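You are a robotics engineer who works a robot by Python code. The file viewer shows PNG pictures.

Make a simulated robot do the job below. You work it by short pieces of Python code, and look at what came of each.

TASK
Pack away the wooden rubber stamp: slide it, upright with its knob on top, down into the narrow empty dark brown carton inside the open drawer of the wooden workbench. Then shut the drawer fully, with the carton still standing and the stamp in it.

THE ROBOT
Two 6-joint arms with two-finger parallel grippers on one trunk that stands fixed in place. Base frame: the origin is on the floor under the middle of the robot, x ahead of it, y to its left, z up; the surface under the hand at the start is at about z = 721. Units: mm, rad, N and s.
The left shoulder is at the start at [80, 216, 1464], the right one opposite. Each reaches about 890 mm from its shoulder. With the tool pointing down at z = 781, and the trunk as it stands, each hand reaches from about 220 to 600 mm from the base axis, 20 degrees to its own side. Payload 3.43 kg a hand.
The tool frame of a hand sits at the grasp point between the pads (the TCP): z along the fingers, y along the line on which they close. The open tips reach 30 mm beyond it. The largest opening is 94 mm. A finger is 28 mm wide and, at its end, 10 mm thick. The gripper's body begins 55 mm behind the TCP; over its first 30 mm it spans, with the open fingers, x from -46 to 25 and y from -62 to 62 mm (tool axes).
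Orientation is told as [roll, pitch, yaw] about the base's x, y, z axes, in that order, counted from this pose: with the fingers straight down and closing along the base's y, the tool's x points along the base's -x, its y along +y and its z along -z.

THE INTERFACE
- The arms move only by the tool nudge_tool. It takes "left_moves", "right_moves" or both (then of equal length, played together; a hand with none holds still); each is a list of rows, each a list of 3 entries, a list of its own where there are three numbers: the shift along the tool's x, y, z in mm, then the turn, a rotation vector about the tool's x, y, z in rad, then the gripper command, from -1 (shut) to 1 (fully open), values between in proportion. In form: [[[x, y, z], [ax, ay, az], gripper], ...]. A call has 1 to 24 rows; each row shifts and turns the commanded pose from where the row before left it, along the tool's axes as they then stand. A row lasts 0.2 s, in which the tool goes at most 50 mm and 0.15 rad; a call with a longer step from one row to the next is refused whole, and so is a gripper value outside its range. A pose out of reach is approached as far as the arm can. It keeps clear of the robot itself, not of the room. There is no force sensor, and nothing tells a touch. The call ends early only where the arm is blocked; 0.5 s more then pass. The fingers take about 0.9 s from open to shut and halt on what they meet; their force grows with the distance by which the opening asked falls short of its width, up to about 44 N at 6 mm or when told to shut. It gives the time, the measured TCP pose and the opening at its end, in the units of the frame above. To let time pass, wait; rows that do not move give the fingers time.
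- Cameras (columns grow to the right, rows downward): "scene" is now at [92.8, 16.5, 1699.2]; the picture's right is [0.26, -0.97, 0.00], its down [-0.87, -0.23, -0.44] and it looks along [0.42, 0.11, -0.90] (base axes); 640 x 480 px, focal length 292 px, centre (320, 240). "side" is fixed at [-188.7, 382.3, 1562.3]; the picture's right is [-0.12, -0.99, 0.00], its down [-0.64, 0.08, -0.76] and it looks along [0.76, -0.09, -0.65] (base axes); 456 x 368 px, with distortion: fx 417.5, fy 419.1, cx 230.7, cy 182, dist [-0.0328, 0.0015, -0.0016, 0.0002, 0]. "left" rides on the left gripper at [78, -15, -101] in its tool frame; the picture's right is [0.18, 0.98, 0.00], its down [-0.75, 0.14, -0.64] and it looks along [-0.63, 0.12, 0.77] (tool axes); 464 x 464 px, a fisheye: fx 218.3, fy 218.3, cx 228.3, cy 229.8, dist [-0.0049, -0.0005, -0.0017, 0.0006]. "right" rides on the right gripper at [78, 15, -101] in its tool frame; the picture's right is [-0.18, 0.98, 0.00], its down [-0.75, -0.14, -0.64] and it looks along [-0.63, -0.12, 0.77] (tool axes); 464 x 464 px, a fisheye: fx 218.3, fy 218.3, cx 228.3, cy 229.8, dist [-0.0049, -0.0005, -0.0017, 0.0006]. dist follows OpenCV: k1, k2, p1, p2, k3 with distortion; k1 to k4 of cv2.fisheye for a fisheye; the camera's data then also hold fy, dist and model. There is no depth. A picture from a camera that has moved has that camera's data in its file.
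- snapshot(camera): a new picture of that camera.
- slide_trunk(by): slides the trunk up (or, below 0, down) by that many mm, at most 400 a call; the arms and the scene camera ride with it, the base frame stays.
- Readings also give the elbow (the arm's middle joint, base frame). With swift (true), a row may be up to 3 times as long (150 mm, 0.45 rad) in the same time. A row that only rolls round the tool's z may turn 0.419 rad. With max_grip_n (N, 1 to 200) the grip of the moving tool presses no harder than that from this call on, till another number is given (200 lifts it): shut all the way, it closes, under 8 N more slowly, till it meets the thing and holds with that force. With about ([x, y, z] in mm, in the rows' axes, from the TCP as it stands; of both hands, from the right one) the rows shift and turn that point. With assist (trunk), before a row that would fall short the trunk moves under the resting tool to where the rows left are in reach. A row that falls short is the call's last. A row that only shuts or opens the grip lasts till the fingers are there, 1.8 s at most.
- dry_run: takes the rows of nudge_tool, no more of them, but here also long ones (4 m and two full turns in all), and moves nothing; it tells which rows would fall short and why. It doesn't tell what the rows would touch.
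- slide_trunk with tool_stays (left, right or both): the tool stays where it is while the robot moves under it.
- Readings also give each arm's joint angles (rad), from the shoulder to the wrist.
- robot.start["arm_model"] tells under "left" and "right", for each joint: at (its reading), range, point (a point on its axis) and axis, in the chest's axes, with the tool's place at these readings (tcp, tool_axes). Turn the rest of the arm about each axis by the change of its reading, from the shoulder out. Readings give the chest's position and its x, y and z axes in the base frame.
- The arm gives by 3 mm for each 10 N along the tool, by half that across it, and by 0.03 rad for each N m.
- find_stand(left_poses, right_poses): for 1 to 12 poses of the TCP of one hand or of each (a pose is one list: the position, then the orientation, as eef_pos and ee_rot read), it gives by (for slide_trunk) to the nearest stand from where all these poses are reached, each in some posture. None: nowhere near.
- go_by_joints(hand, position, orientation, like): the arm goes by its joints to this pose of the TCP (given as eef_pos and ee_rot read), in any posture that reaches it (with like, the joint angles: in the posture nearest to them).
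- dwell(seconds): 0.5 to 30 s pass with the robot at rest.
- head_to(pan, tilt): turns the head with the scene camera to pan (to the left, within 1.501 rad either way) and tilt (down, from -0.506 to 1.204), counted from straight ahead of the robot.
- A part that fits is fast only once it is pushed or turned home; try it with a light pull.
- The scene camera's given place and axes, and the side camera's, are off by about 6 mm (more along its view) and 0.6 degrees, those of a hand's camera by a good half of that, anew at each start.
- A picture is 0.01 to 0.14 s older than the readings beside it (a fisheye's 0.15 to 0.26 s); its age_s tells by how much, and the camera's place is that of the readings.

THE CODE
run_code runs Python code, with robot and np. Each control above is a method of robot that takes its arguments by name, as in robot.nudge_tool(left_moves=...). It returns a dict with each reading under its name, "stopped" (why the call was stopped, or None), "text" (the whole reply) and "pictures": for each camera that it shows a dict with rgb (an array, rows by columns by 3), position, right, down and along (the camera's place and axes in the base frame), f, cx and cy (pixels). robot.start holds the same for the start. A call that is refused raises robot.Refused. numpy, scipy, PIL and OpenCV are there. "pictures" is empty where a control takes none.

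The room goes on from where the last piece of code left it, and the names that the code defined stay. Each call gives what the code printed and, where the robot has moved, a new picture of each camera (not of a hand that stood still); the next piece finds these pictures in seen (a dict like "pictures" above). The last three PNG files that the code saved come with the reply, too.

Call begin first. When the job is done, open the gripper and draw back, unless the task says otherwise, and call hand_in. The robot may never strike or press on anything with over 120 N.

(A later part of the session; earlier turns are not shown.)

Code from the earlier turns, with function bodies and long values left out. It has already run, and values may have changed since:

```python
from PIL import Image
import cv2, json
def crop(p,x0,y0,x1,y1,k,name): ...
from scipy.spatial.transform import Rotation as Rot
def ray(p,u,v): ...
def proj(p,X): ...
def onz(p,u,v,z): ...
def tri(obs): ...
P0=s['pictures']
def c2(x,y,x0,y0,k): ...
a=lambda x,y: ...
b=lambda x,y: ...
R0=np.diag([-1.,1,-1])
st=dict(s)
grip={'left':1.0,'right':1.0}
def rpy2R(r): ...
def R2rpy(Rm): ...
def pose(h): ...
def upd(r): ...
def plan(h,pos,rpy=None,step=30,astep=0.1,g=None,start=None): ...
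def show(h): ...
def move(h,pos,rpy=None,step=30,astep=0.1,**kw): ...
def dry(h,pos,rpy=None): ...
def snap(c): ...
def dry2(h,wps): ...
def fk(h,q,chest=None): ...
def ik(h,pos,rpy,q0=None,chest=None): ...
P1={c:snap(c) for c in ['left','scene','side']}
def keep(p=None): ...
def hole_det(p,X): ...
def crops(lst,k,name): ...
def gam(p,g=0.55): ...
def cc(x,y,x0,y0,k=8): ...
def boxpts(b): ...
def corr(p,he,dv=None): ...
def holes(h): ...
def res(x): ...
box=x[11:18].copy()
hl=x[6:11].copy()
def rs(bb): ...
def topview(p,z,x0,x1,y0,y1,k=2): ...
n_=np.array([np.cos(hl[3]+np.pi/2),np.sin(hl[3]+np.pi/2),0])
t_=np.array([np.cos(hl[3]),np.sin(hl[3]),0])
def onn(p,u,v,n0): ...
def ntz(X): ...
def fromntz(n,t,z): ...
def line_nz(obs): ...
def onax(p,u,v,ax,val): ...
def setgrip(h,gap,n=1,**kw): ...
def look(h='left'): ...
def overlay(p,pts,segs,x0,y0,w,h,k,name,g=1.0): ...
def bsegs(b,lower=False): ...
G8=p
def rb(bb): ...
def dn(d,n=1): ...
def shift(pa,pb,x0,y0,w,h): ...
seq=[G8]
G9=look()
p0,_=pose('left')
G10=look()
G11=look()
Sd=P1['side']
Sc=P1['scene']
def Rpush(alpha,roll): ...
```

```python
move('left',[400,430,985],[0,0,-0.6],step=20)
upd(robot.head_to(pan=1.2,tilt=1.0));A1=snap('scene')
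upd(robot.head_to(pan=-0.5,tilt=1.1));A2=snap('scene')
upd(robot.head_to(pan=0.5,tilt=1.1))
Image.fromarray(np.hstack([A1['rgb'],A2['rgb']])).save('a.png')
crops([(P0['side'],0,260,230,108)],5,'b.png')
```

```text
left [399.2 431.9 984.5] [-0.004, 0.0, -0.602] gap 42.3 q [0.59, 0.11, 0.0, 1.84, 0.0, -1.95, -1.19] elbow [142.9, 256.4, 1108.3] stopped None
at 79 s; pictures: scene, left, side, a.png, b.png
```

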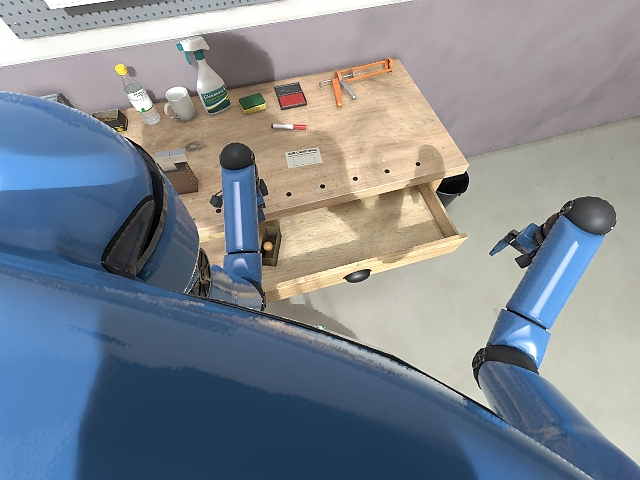

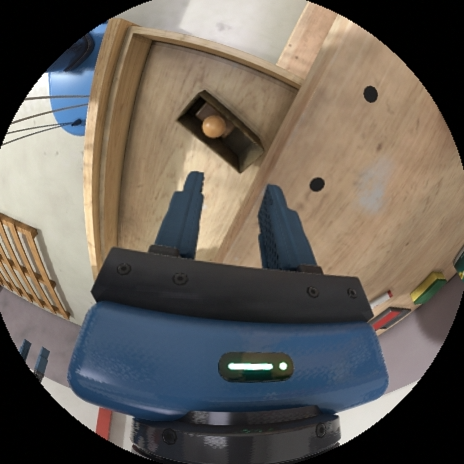

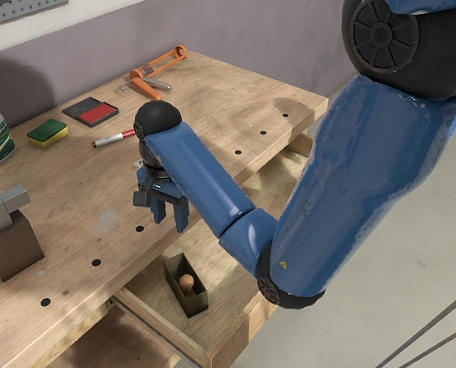

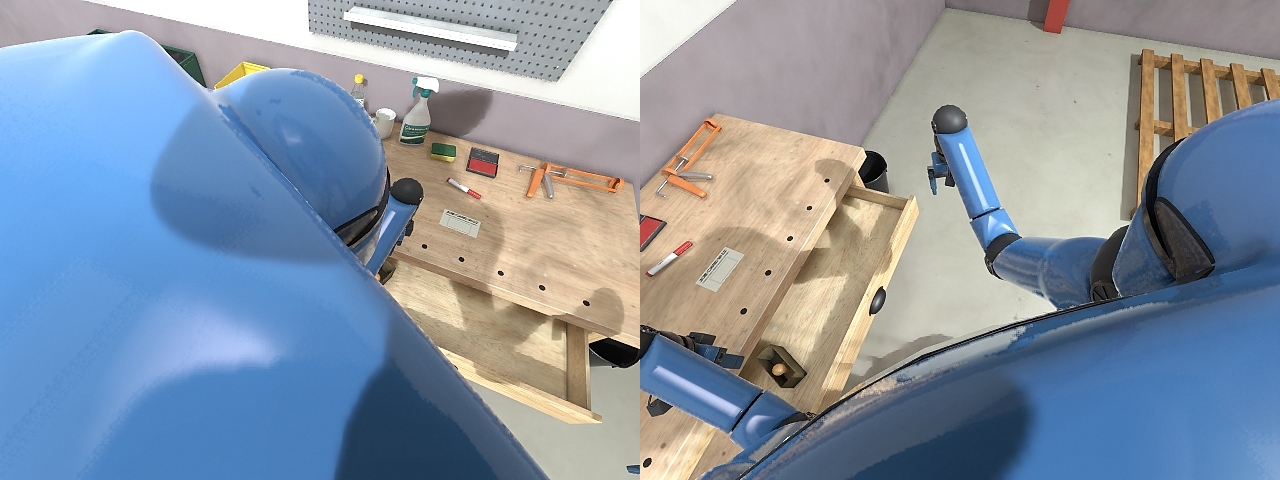

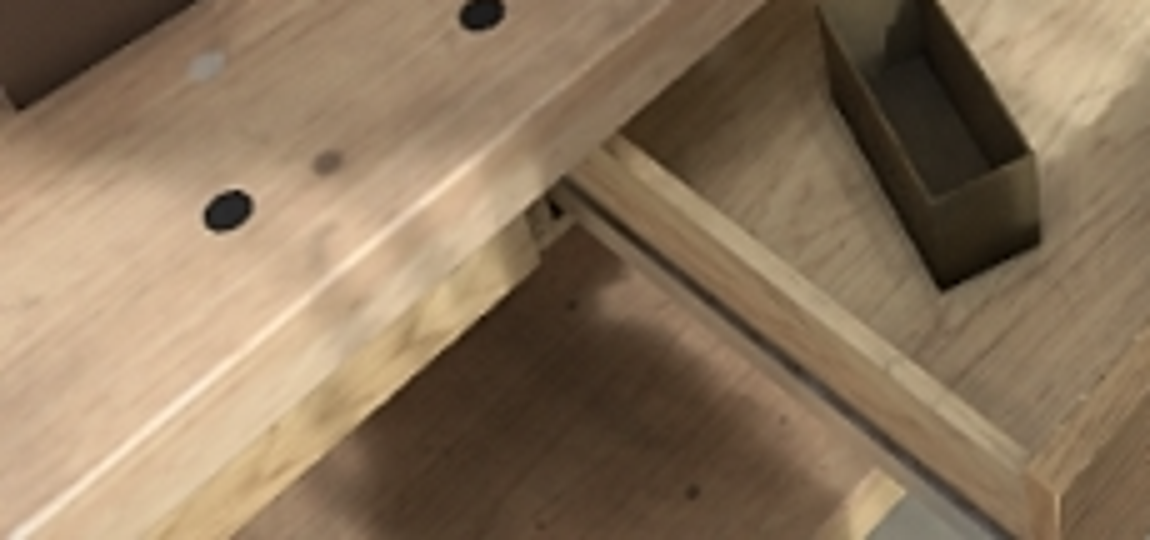

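```python
o,d=ray(Sd,107.6+0.3,312+3.5);X=o+d*(-143-o@t_)/(d@t_);print('apron corner',ntz(X))
for nm,(x_,y_) in dict(topL=(527,958),topR=(1208,148),botR=(1172,272),hL=(895,590),hR=(975,475)).items():
    print(nm,ntz(onn(Sd,*(cc(x_,y_,80,120,4)+[0.3,3.5]),388.5)))
Rpark=Rot.from_euler('z',0.3).as_matrix()@Rot.from_euler('y',-0.9).as_matrix()@R0
park=np.array([760,430,1280.])
print(R2rpy(Rpark).round(3).tolist(),ik('left',park,Rpark))
dry2('left',[([600,430,1060],[0,0,0.3]),(park,R2rpy(Rpark))])
for n0 in [310,370,480,600,650]:
    print('   ',n0,ik('right',fromntz(n0,160,775),Rpush(0.5,0),q0=[-.7,0,0,1.4,0,-.3,0],chest=[1,0,1464.3-240]))
print(ik('right',fromntz(300,330,880),Rpush(0.7,0),q0=[-.7,0,0,1.4,0,-.3,0],chest=[1,0,1464.3-240]))
```

```text
apron corner [ 732.1 -143.   636.2]
topL [ 388.5 -139.4  819. ]
topR [388.5 640.4 814.1]
botR [388.5 641.8 690.9]
hL [388.5 206.3 736.4]
hR [388.5 301.2 756.9]
[0.0, -0.9, 0.3] ([0.31, 0.79, 0.0, 1.47, 0.0, -1.36, -0.0], 0.0, array([ 349.8,  301.4, 1235.1]))
6 every row is in reach
    310 ([-1.0, -0.35, 0.0, 2.04, -0.31, -0.66, 0.36], 0.0, array([  32.6, -290.6,  871.2]))
    370 ([-0.96, -0.18, 0.0, 1.91, -0.24, -0.67, 0.27], 0.0, array([  63.4, -240.1,  861.4]))
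    480 ([-0.91, 0.12, 0.0, 1.58, -0.18, -0.64, 0.21], 0.0, array([ 129. , -153.6,  868.8]))
    600 ([-0.88, 0.48, 0.0, 1.05, -0.18, -0.47, 0.21], 0.0, array([209.1, -60.3, 921.1]))
    650 ([-0.87, 0.71, 0.0, 0.66, -0.26, -0.31, 0.29], 0.0, array([250.5, -13.7, 973.5]))
([-0.32, -0.14, 0.0, 2.32, 0.36, -1.38, -0.39], 0.0, array([  66.9, -220.2,  860.5]))
at 79 s; pictures: scene, side
```

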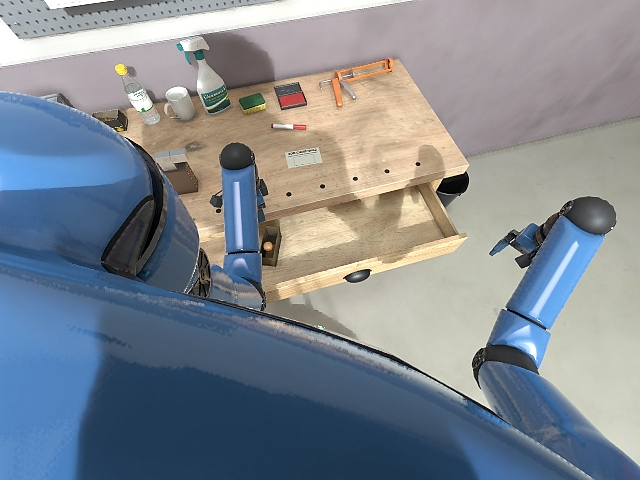

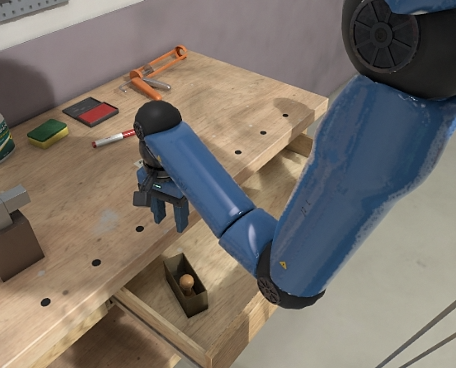

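```python
move('left',[600,430,1060],[0,0,0.3])
move('left',[765,430,1320],Rpark)
r=upd(robot.slide_trunk(by=-150));show('left');show('right');print(st['chest position'])
```

```text
left [ 600.3  430.4 1061.7] [0.002, -0.001, 0.302] gap 42.3 q [0.39, 0.65, 0.0, 1.25, -0.0, -1.9, -0.09] elbow [311.7, 307.4, 1200.7] stopped None
left [ 765.8  429.3 1321.5] [-0.005, -0.898, 0.299] gap 42.3 q [0.3, 0.87, 0.0, 1.46, 0.01, -1.43, -0.0] elbow [369.5, 306.1, 1257.5] stopped None
left [ 764.8  430.1 1172.7] [-0.003, -0.9, 0.299] gap 42.3 q [0.3, 0.87, 0.0, 1.46, 0.01, -1.43, -0.0] elbow [369.4, 305.8, 1108.5] stopped None
right [ 561.2 -246.9  890.8] [0.0, -0.002, -0.298] gap 93.9 q [0.07, 0.41, 0.0, 1.6, 0.0, -2.0, 0.23] elbow [257.3, -227.9, 997.1] stopped None
[0.7, -0.2, 1314.8]
at 86 s; pictures: scene, right, left, side
```

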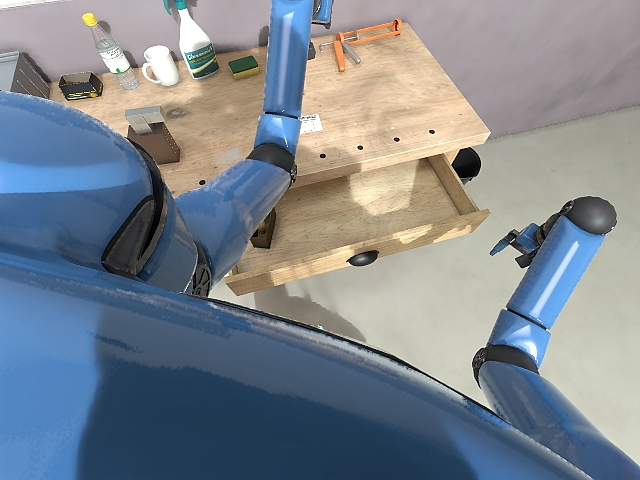

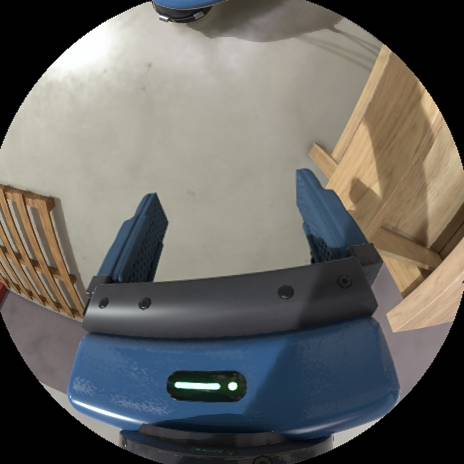

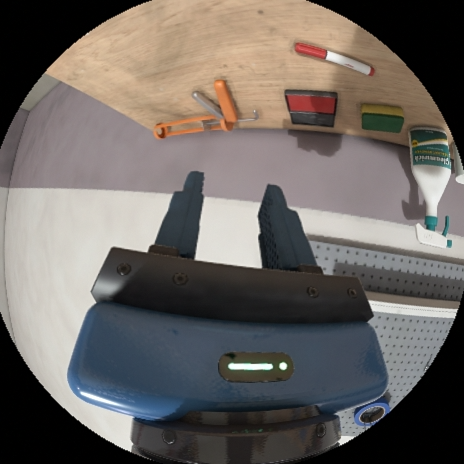

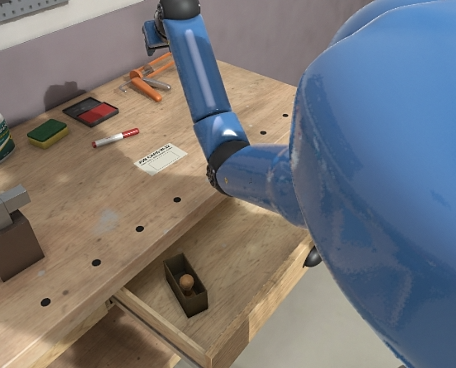

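```python
pa=fromntz(330,700,900);Ra=Rpush(0.75,0)
print(ik('right',pa,Ra))
r=dry2('right',[(pa,R2rpy(Ra))])
if 'every row' in r['text']:
    move('right',pa,Ra);upd(robot.dwell(seconds=0.5));F1=look('right')
    crops([(F1,100,0,364,260)],4,'a.png')
```

```text
([0.27, 0.63, 0.0, 1.05, 0.73, -1.28, -1.13], 0.0, array([ 314.1, -281.8, 1043.5]))
4 every row is in reach
right [ 726.3 -262.7  899.6] [0.004, -0.823, 0.779] gap 93.9 q [0.28, 0.63, 0.0, 1.05, 0.73, -1.28, -1.13] elbow [312.6, -281.4, 1042.6] stopped None
at 90 s; pictures: scene, right, side, a.png
```

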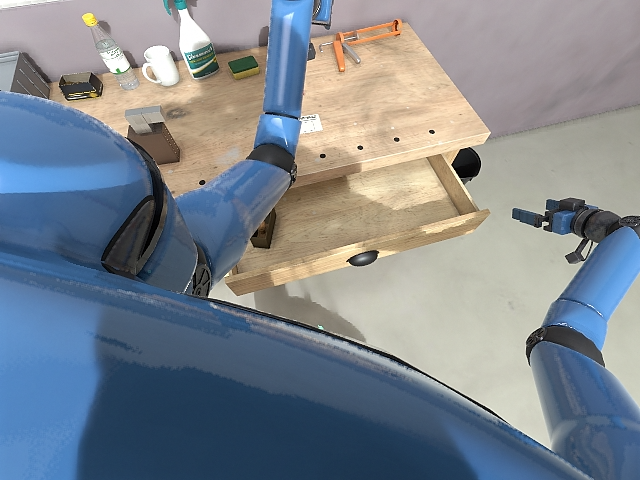

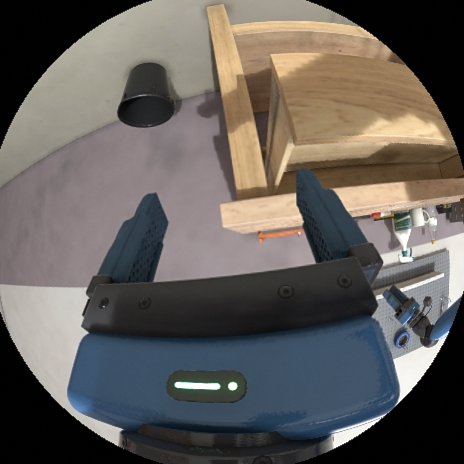

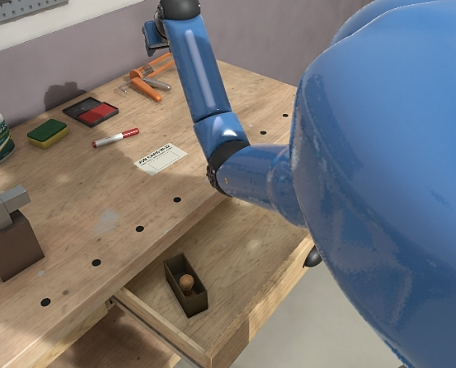

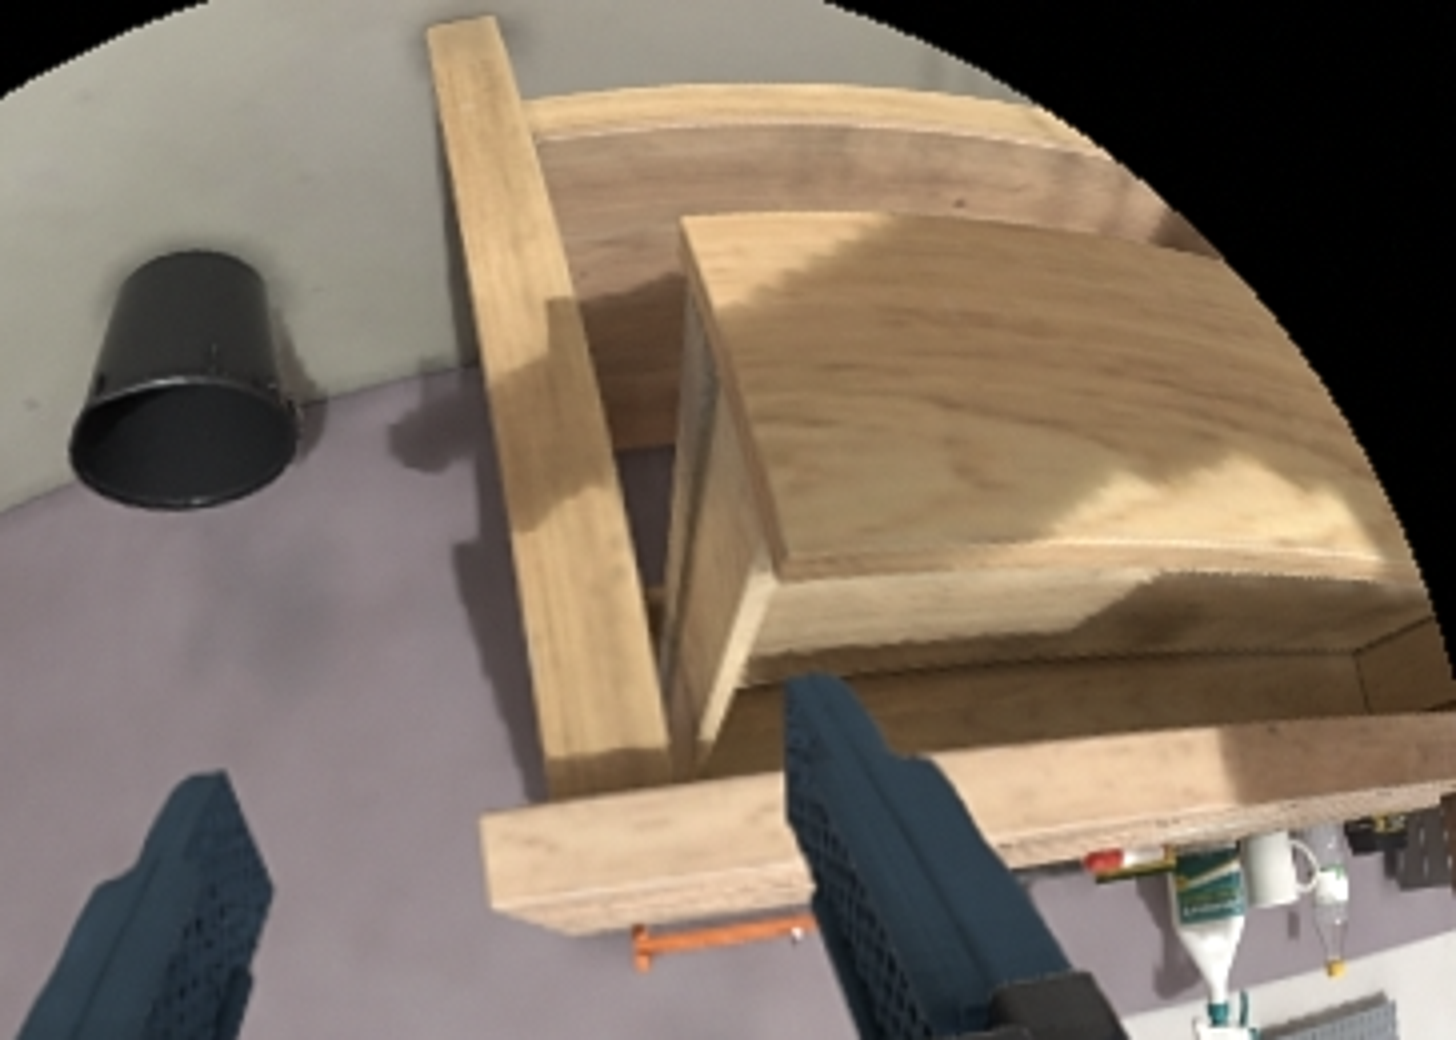

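```python
print('leg foot',[ntz(onz(F1,*cc(x_,y_,100,0,4),0)) for x_,y_ in [(428,30),(495,15)]])
print('slab corner',ntz(onn(F1,*cc(482,815,100,0,4),632)),ntz(onn(F1,*cc(492,908,100,0,4),632)))
print('front',ntz(onn(F1,*cc(681,217,100,0,4),388.5)),ntz(onn(F1,*cc(785,555,100,0,4),388.5)))
setgrip('right',0)
upd(robot.slide_trunk(by=-130));show('left');show('right');print(st['chest position'])
AL=0.38;Rp=Rpush(AL,0);TP=155;ZP=757
for n0 in [300,370,480,600,660]:
    print('   ',n0,ik('right',fromntz(n0,TP,ZP),Rp,q0=[-.7,0,0,1.4,0,-.3,0]))
r=dry2('right',[(fromntz(290,450,780),R2rpy(Rpush(0.6,0))),(fromntz(310,TP,ZP),R2rpy(Rp)),(fromntz(660,TP,ZP),R2rpy(Rp))])
```

```text
leg foot [array([676.2, 709.2,   0. ]), array([672.5, 641.4,   0. ])]
slab corner [632.  748.2 829.3] [632.  749.4 876.7]
front [388.5 632.9 704.3] [388.5 634.5 824. ]
right [ 728.5 -265.   900.1] [0.004, -0.822, 0.776] gap 0.0 q [0.28, 0.63, 0.0, 1.05, 0.73, -1.28, -1.13] elbow [312.6, -281.4, 1042.6] stopped None
left [ 766.   429.2 1040. ] [-0.003, -0.9, 0.299] gap 42.3 q [0.3, 0.87, 0.0, 1.46, 0.01, -1.42, -0.0] elbow [366.3, 309.4, 978.1] stopped None
right [ 727.  -264.3  771.2] [0.002, -0.822, 0.776] gap 0.0 q [0.28, 0.63, 0.0, 1.05, 0.73, -1.28, -1.13] elbow [313.1, -280.4, 911.5] stopped None
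[0.4, 1.0, 1184.4]
    300 ([-1.04, -0.4, 0.0, 2.08, -0.47, -0.55, 0.51], 0.0, array([  25.3, -308.1,  836.7]))
    370 ([-0.98, -0.21, 0.0, 1.93, -0.34, -0.56, 0.36], 0.0, array([  57.8, -247.7,  822.5]))
    480 ([-0.92, 0.09, 0.0, 1.62, -0.25, -0.53, 0.27], 0.0, array([ 121.5, -160. ,  826.9]))
    600 ([-0.89, 0.45, 0.0, 1.11, -0.27, -0.38, 0.29], 0.0, array([199.9, -66.9, 874.1]))
    660 ([-0.88, 0.71, 0.0, 0.66, -0.46, -0.2, 0.49], 0.0, array([248.2, -11.9, 933.1]))
10 every row is in reach
at 93 s; pictures: scene, right, left, side
```

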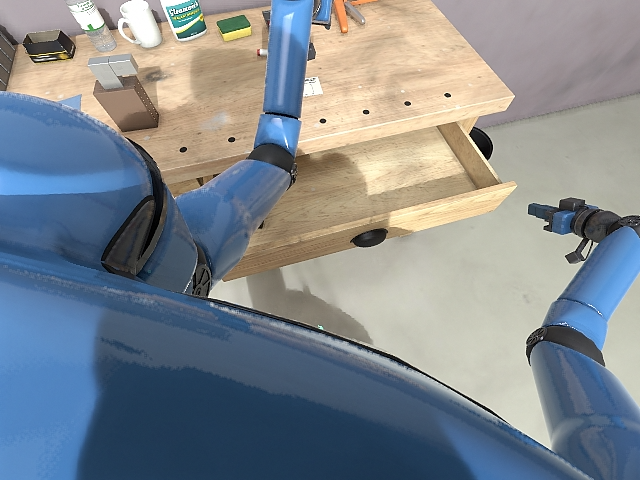

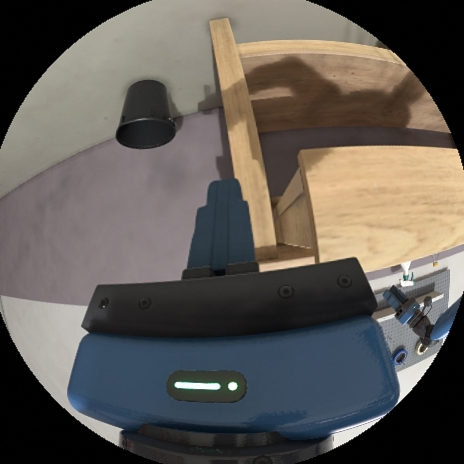

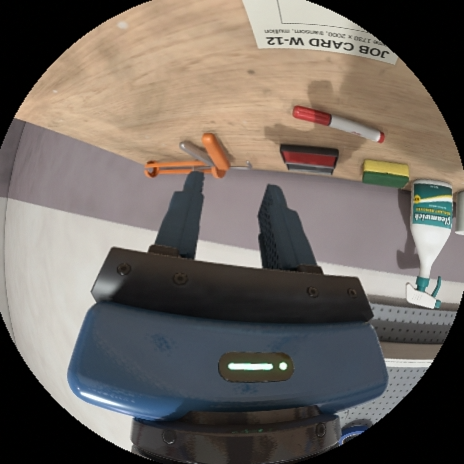

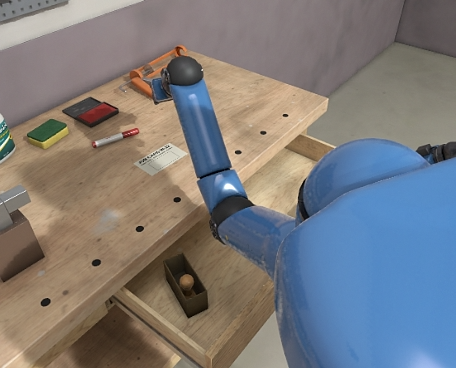

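```python
move('right',fromntz(290,640,775),Rpush(0.7,0))
move('right',fromntz(285,400,770),Rpush(0.5,0))
move('right',fromntz(290,TP,ZP),Rp,step=20)
move('right',fromntz(335,TP,ZP),Rp,step=10)
upd(robot.dwell(seconds=0.5));F2=look('right');print(ntz(pose('right')[0]))
```

```text
right [ 657.  -248.   773.2] [-0.007, -0.871, 0.797] gap 0.0 q [0.3, 0.39, 0.0, 1.44, 0.76, -1.38, -1.06] elbow [245.2, -266.0, 864.8] stopped None
right [483.4 -82.3 769.8] [-0.002, -1.064, 0.784] gap 0.0 q [-0.03, -0.21, 0.0, 2.04, 0.76, -1.06, -0.86] elbow [39.0, -218.2, 824.1] stopped None
right [314.7  96.  760.1] [0.013, -1.193, 0.766] gap 0.0 q [-1.06, -0.43, 0.0, 2.1, -0.51, -0.55, 0.55] elbow [22.3, -315.1, 837.4] stopped None
right [348.9 125.9 756.8] [-0.008, -1.193, 0.795] gap 0.0 q [-1.0, -0.3, 0.0, 2.0, -0.38, -0.55, 0.4] elbow [39.0, -276.2, 831.2] stopped None
[336.2 157.1 756.5]
at 101 s; pictures: scene, right, side
```

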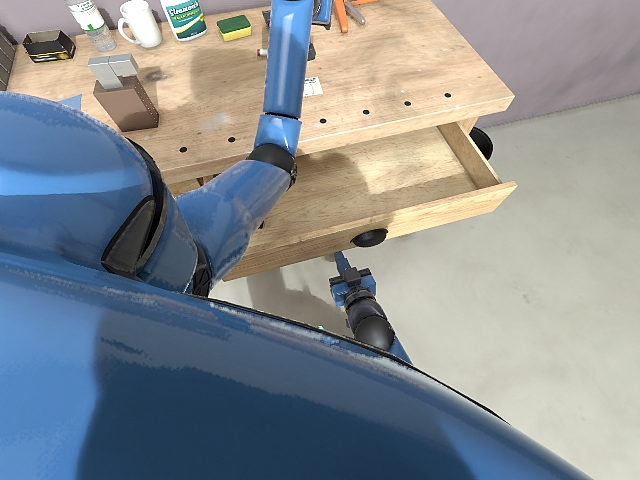

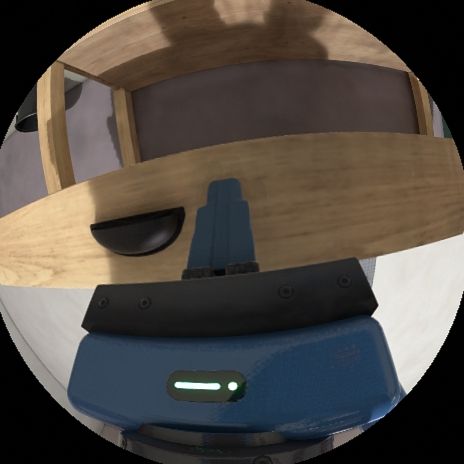

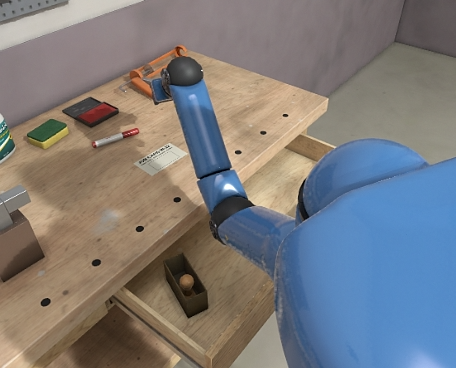

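```python
def push(n1,step=4):
    move('right',fromntz(n1,TP,ZP),Rp,step=step);upd(robot.dwell(seconds=0.5));print('asked',n1,'at',ntz(pose('right')[0]))
push(396,3)
crops([(snap('side'),80,200,200,168)],5,'a.png')
```

```text
right [388.2 168.8 755.9] [-0.007, -1.195, 0.792] gap 0.0 q [-0.96, -0.14, 0.0, 1.86, -0.32, -0.56, 0.34] elbow [71.1, -228.0, 820.9] stopped None
asked 396 at [394.1 154.4 755.8]
at 106 s; pictures: scene, right, side, a.png
```

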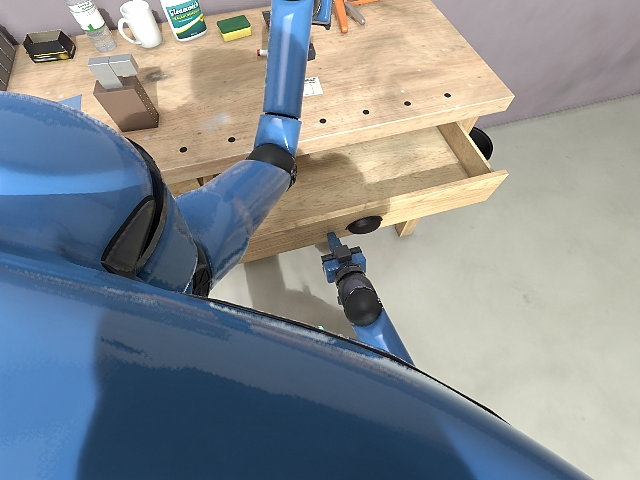

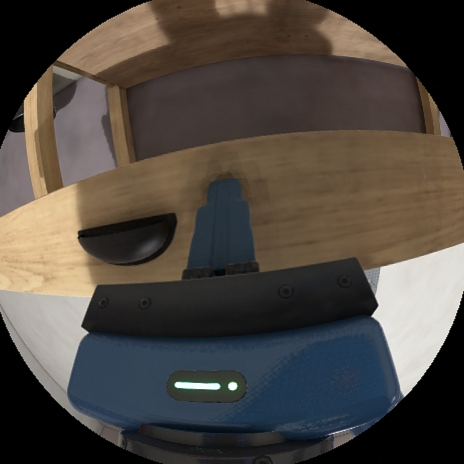

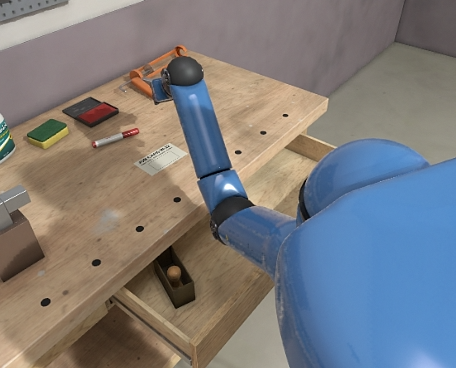

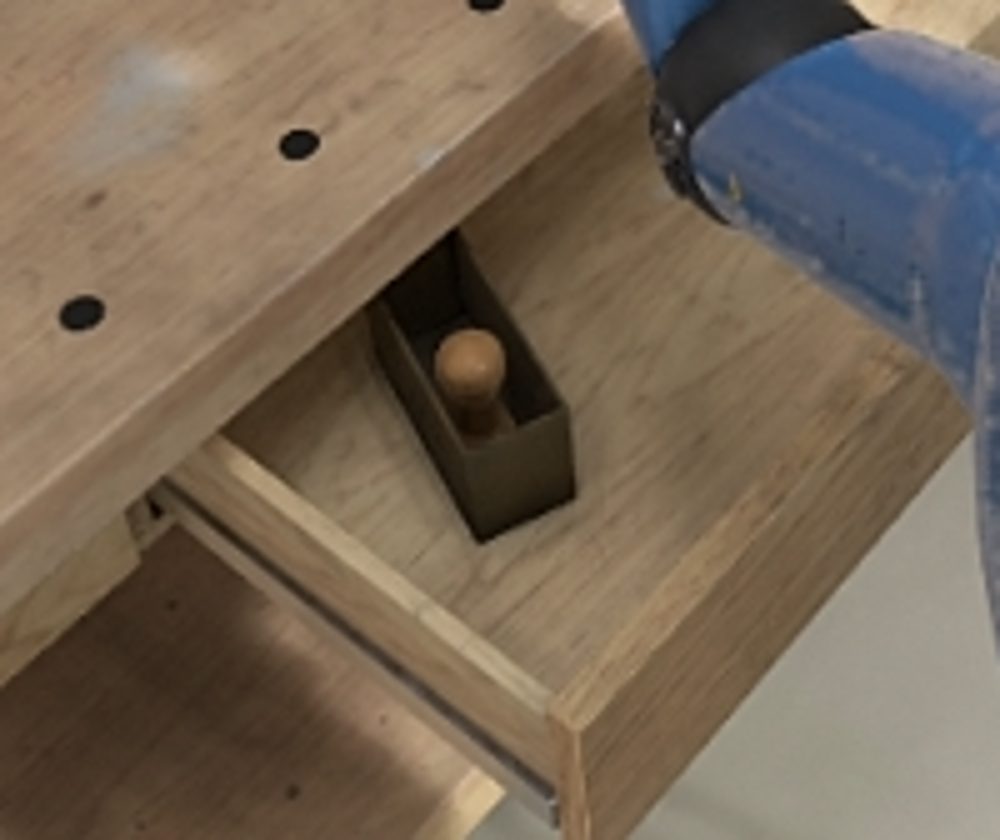

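```python
ncmd=396.
def pushrel(d,n):
    global ncmd
    v=pose('right')[1].T@n_*d/n
    r=upd(robot.nudge_tool(right_moves=[[list(map(float,v)),[0,0,0],grip['right']]]*n));ncmd+=d
    upd(robot.dwell(seconds=0.5));x_=ntz(pose('right')[0]);print('asked',ncmd,'at',x_,'lag',round(ncmd-x_[0],1),r['stopped'],st['right_ee_rot']);return ncmd-x_[0]
ims=[]
for d,n in [(40,12),(80,20),(84,21)]:
    lag=pushrel(d,n);ims.append(snap('side'))
    if lag>7: break
crops([(q,70,200,160,168) for q in ims],3,'a.png')
```

```text
asked 436.0 at [434.1 154.5 755. ] lag 1.9 None [-0.009, -1.194, 0.795]
asked 516.0 at [513.2 154.  756.1] lag 2.8 None [-0.01, -1.192, 0.797]
asked 600.0 at [597.6 153.8 754.7] lag 2.4 None [-0.003, -1.191, 0.795]
at 119 s; pictures: scene, right, side, a.png
```

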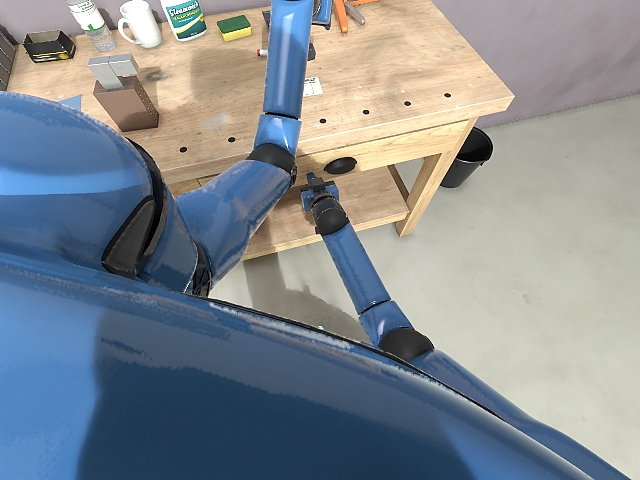

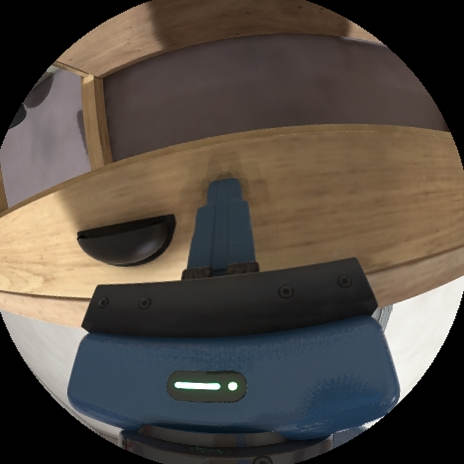

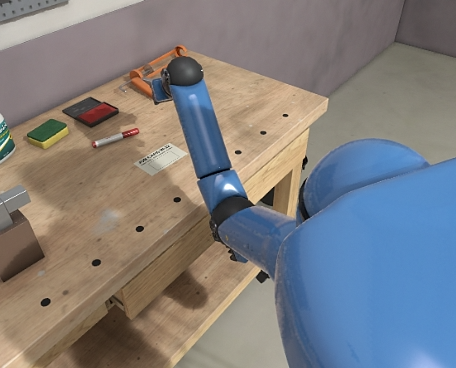

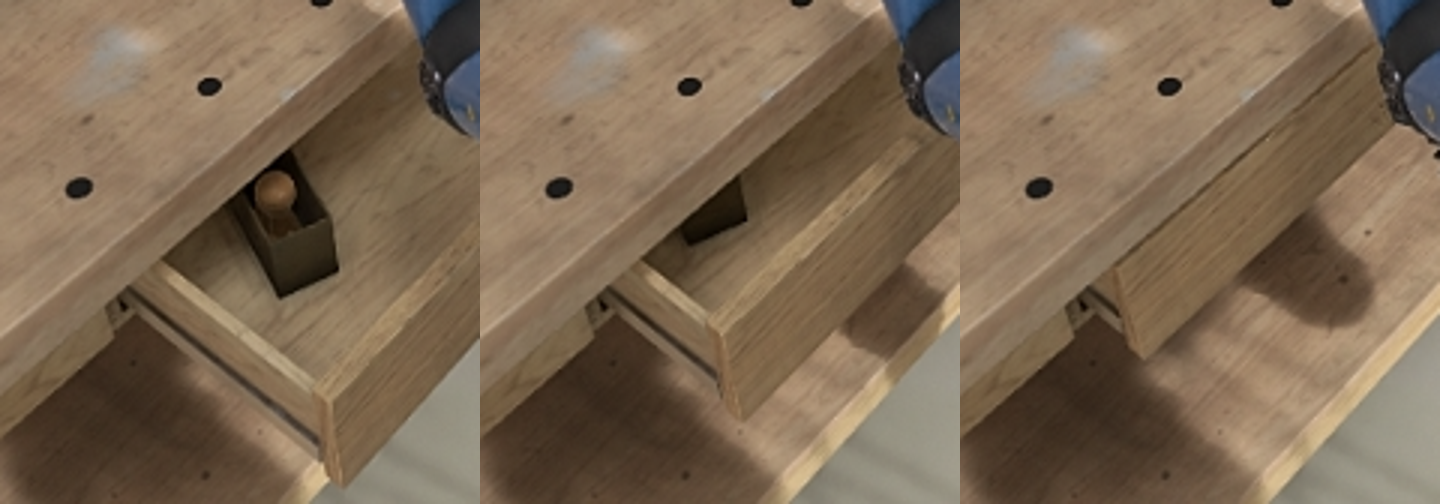

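```python
lag=pushrel(16,8);prev=snap('side');ims=[prev]
for i in range(12):
    if lag>5.5: break
    lag=pushrel(4,3);ims.append(snap('side'))
crops([(q,85,270,80,70) for q in [ims[0],ims[-2],ims[-1]]],6,'a.png')
```

```text
asked 616.0 at [614.5 153.  754.7] lag 1.5 None [-0.005, -1.195, 0.794]
asked 620.0 at [617.4 151.8 754.3] lag 2.6 None [-0.004, -1.197, 0.794]
asked 624.0 at [620.7 152.4 755.1] lag 3.3 None [-0.006, -1.19, 0.792]
asked 628.0 at [626.  153.1 755.1] lag 2.0 None [-0.008, -1.192, 0.794]
asked 632.0 at [629.2 152.9 755.2] lag 2.8 None [-0.006, -1.192, 0.792]
asked 636.0 at [632.6 153.2 754.5] lag 3.4 None [-0.006, -1.191, 0.792]
asked 640.0 at [637.4 153.9 755.2] lag 2.6 None [-0.007, -1.192, 0.795]
asked 644.0 at [643.9 153.6 754.4] lag 0.1 None [-0.007, -1.192, 0.794]
asked 648.0 at [648.  153.2 755.5] lag -0.0 None [-0.008, -1.194, 0.796]
asked 652.0 at [650.4 152.8 756.4] lag 1.6 None [-0.006, -1.192, 0.795]
asked 656.0 at [654.3 153.  755.1] lag 1.7 None [-0.007, -1.192, 0.793]
asked 660.0 at [654.9 152.8 754.9] lag 5.1 None [-0.008, -1.195, 0.794]
asked 664.0 at [654.9 152.8 754.8] lag 9.1 None [-0.009, -1.197, 0.794]
at 139 s; pictures: scene, right, side, a.png
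```

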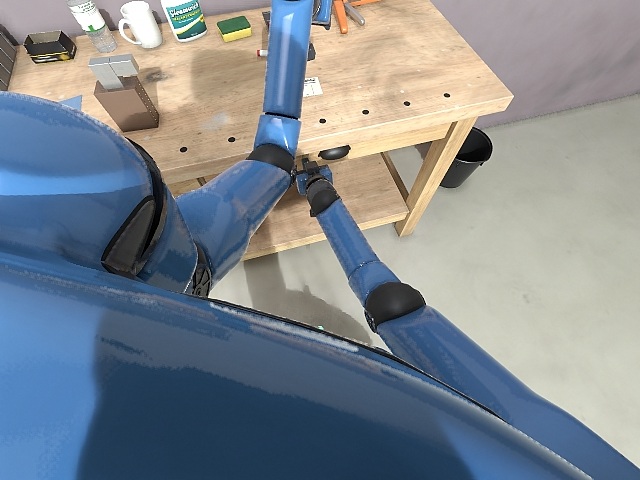

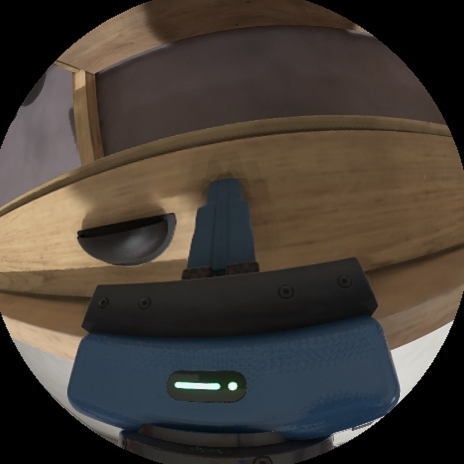

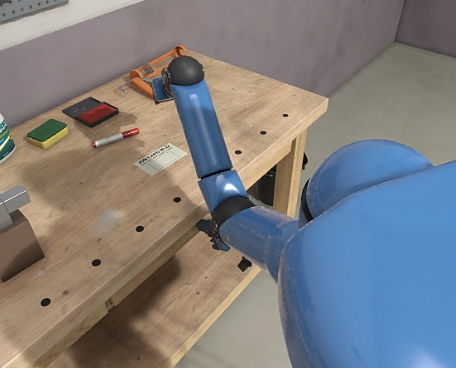

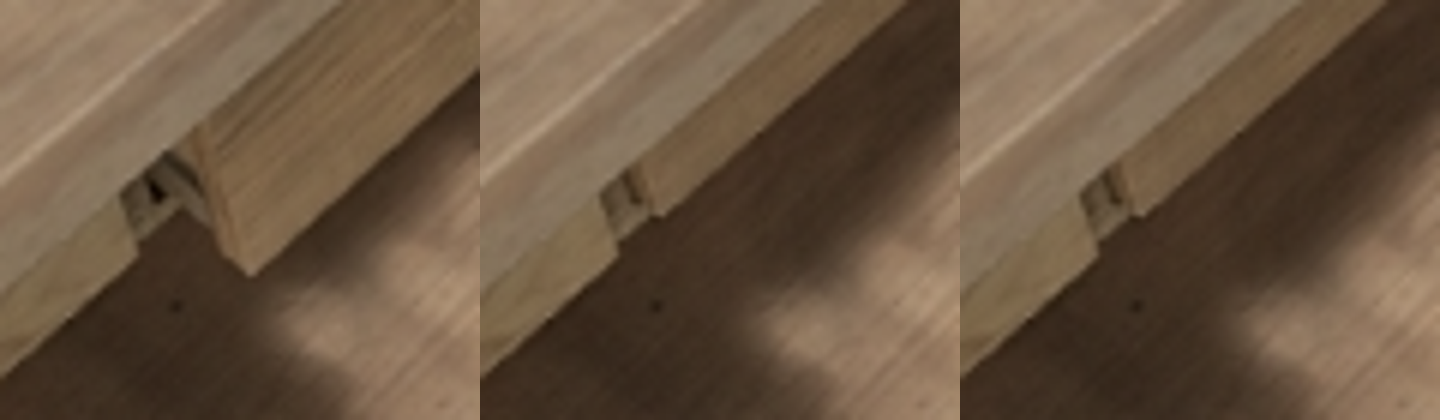

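```python
Sb=snap('side')
pushrel(-20,5);pushrel(-120,8)
F3=look('right')
pv=fromntz(520,560,770);Rv=Rpush(0.6,0)
r=dry2('right',[(pv,R2rpy(Rv))])
if 'every row' in r['text']:
    move('right',pv,Rv);upd(robot.dwell(seconds=1));F4=look('right')
    crops([(gam(F4,.8),40,80,400,220)],3,'b.png')
Sa=snap('side');print('drawer corner shift since release',shift(Sb,Sa,104,292,22,20))
crops([(gam(q,.7),85,270,80,70) for q in [Sb,Sa]],8,'a.png')
```

```text
asked 644.0 at [642.5 153.6 754.5] lag 1.5 None [-0.008, -1.191, 0.795]
asked 524.0 at [521.7 153.8 754.9] lag 2.3 None [-0.008, -1.193, 0.797]
5 every row is in reach
right [764.9 -28.3 768. ] [0.011, -0.974, 0.774] gap 0.0 q [-0.12, 0.66, 0.0, 0.91, 0.74, -0.87, -0.95] elbow [332.5, -186.4, 919.4] stopped None
drawer corner shift since release [0.08, -0.07]
at 148 s; pictures: scene, right, side, b.png, a.png
```

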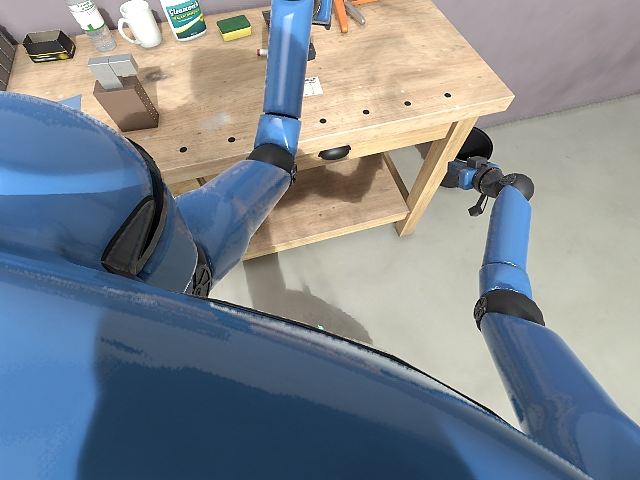

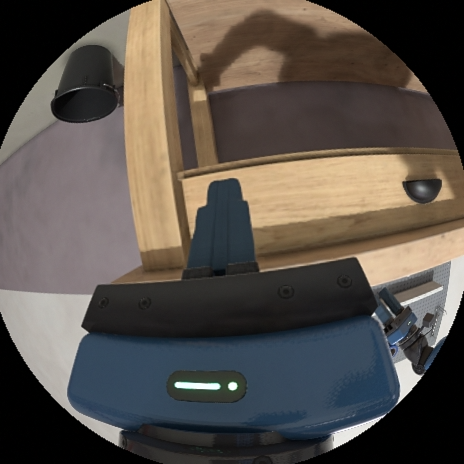

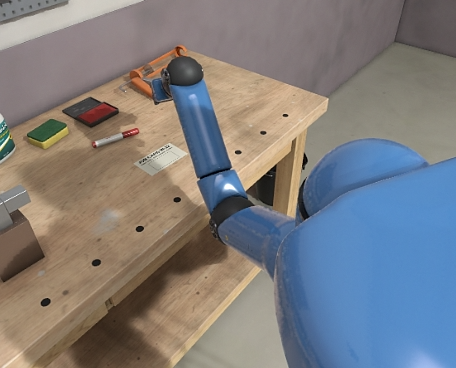

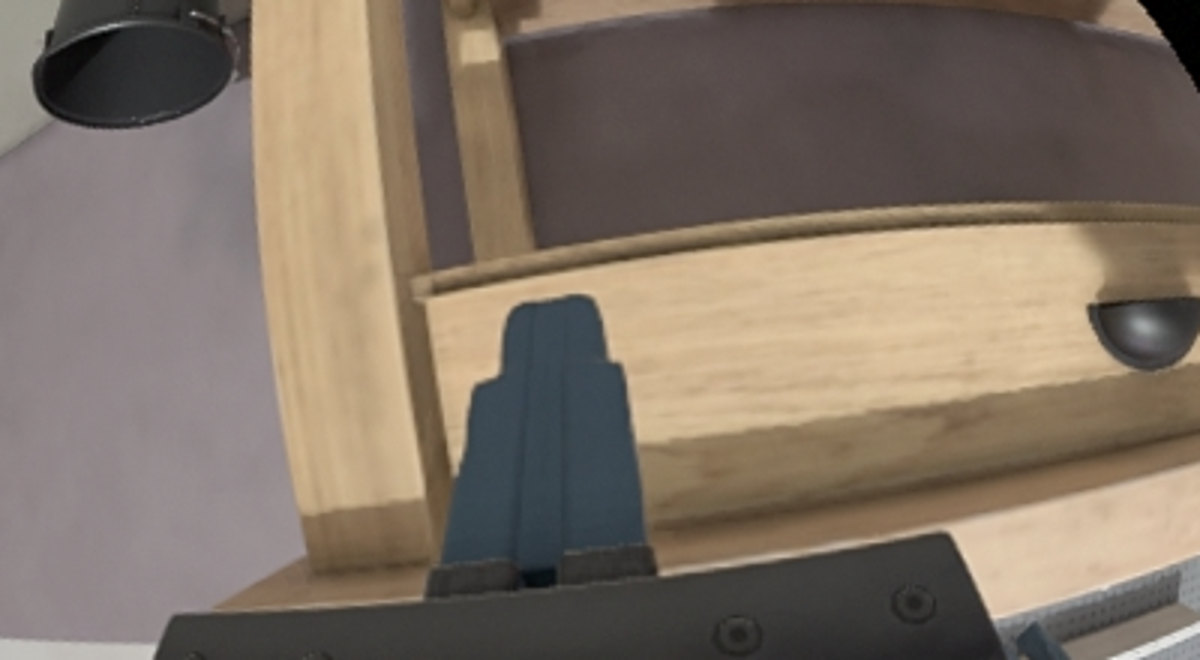

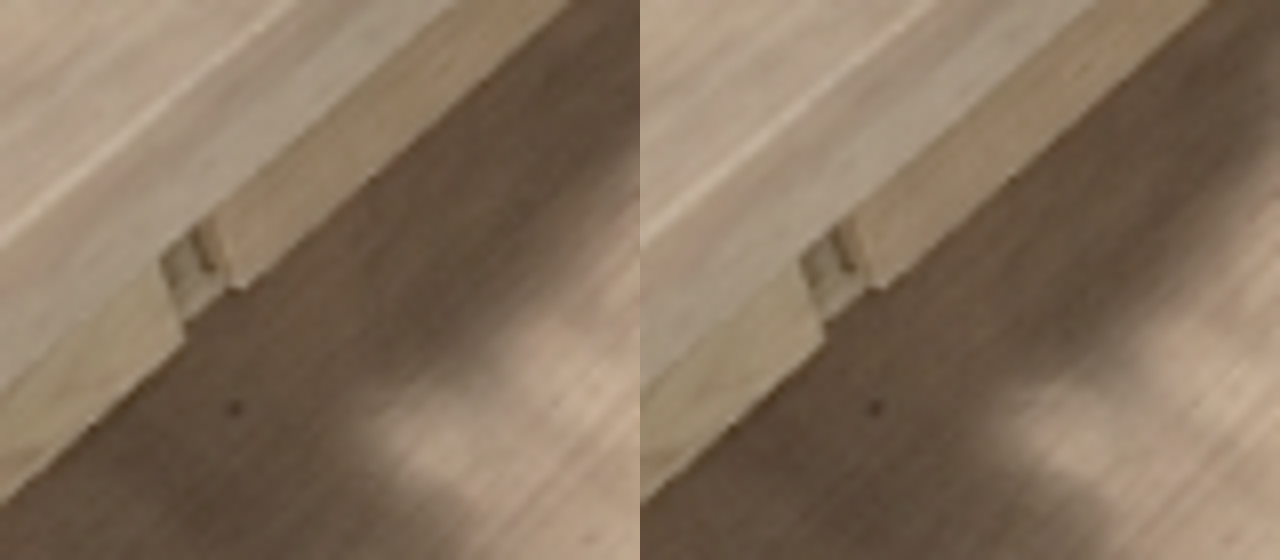

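```python
move('right',fromntz(340,570,790),Rpush(0.7,0))
setgrip('right',94);setgrip('left',94)
upd(robot.slide_trunk(by=280))
dry2('left',[([620,300,1250],R2rpy(Rpark))])
move('left',[620,300,1250],Rpark)
upd(robot.dwell(seconds=1.5))
Fe=snap('side');print(shift(Sb,Fe,104,292,22,20))
Image.fromarray(np.hstack([P0['side']['rgb'],Fe['rgb']])).resize((1368,552),Image.BICUBIC).save('a.png')
```

```text
right [ 641.7 -165.3  793.5] [-0.007, -0.865, 0.789] gap 0.0 q [0.13, 0.3, 0.0, 1.62, 0.66, -1.36, -0.86] elbow [224.3, -232.0, 849.7] stopped None
right [ 642.3 -163.   793. ] [-0.003, -0.865, 0.788] gap 94.0 q [0.13, 0.31, 0.0, 1.62, 0.66, -1.36, -0.86] elbow [223.3, -231.5, 851.4] stopped None
left [ 766.8  429.6 1041.2] [-0.004, -0.897, 0.297] gap 94.2 q [0.3, 0.87, 0.0, 1.46, 0.01, -1.43, -0.0] elbow [366.3, 306.6, 975.7] stopped None
3 every row is in reach
left [ 619.6  298.6 1249.4] [-0.004, -0.903, 0.309] gap 94.2 q [0.09, 0.39, 0.0, 2.13, -0.17, -1.63, 0.13] elbow [254.3, 232.3, 1140.5] stopped None
[-12.54, -1.81]
at 159 s; pictures: scene, right, left, side, a.png
```

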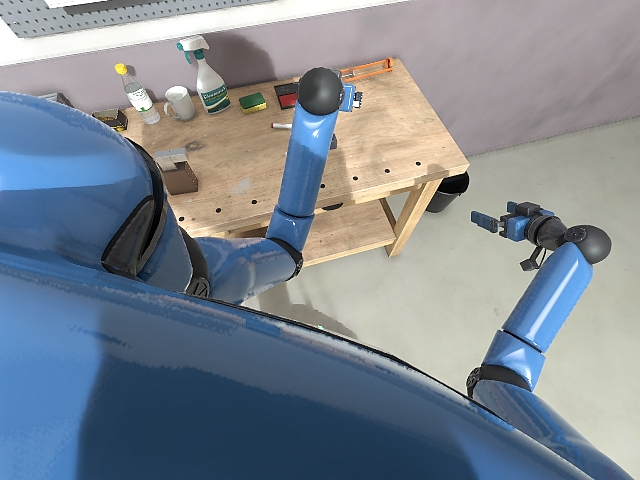

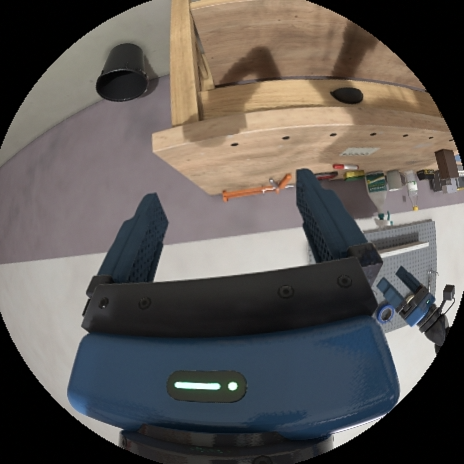

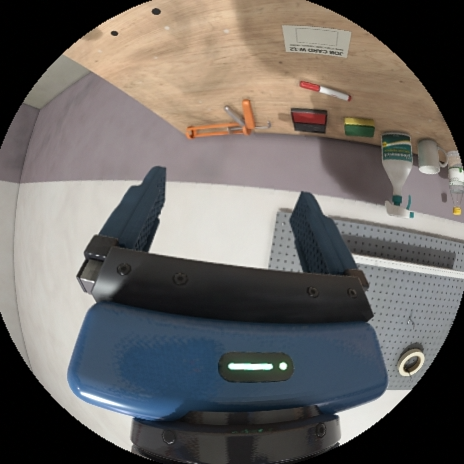

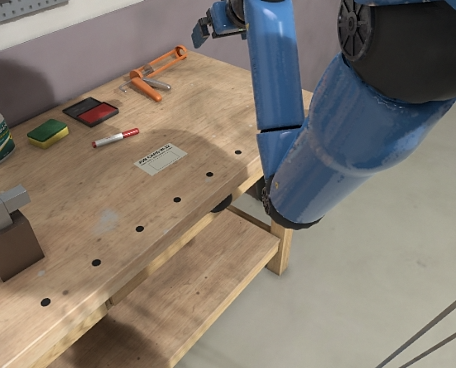

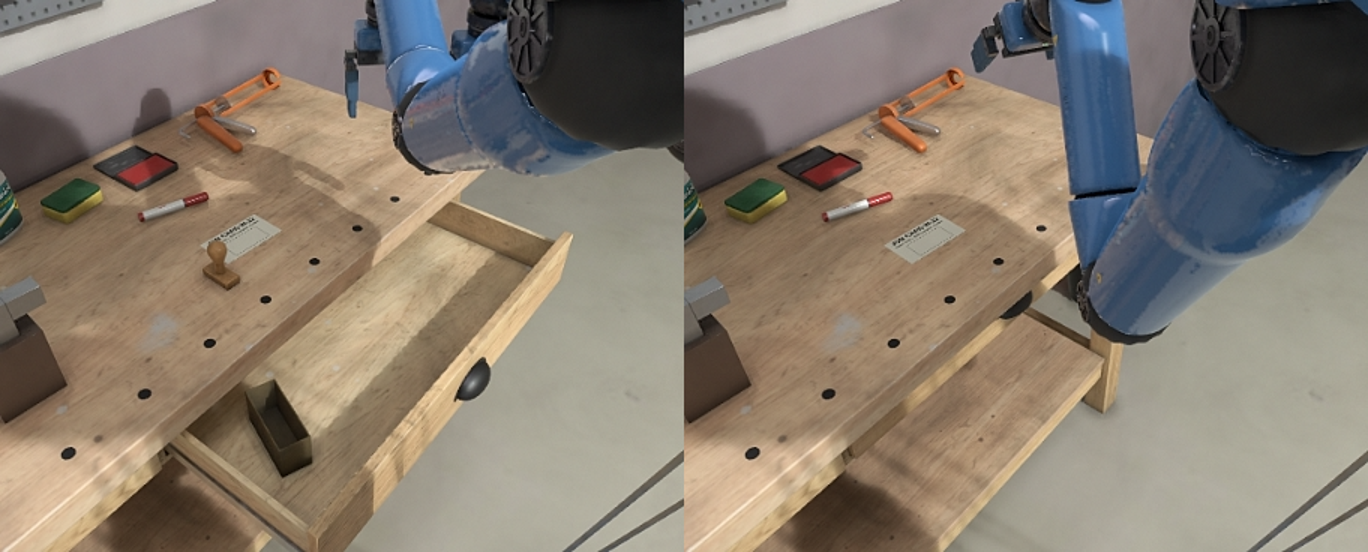

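```python
crops([(gam(q,.7),85,270,80,70) for q in [Sb,Fe]],8,'a.png')
```

```text
at 159 s; pictures: a.png
```

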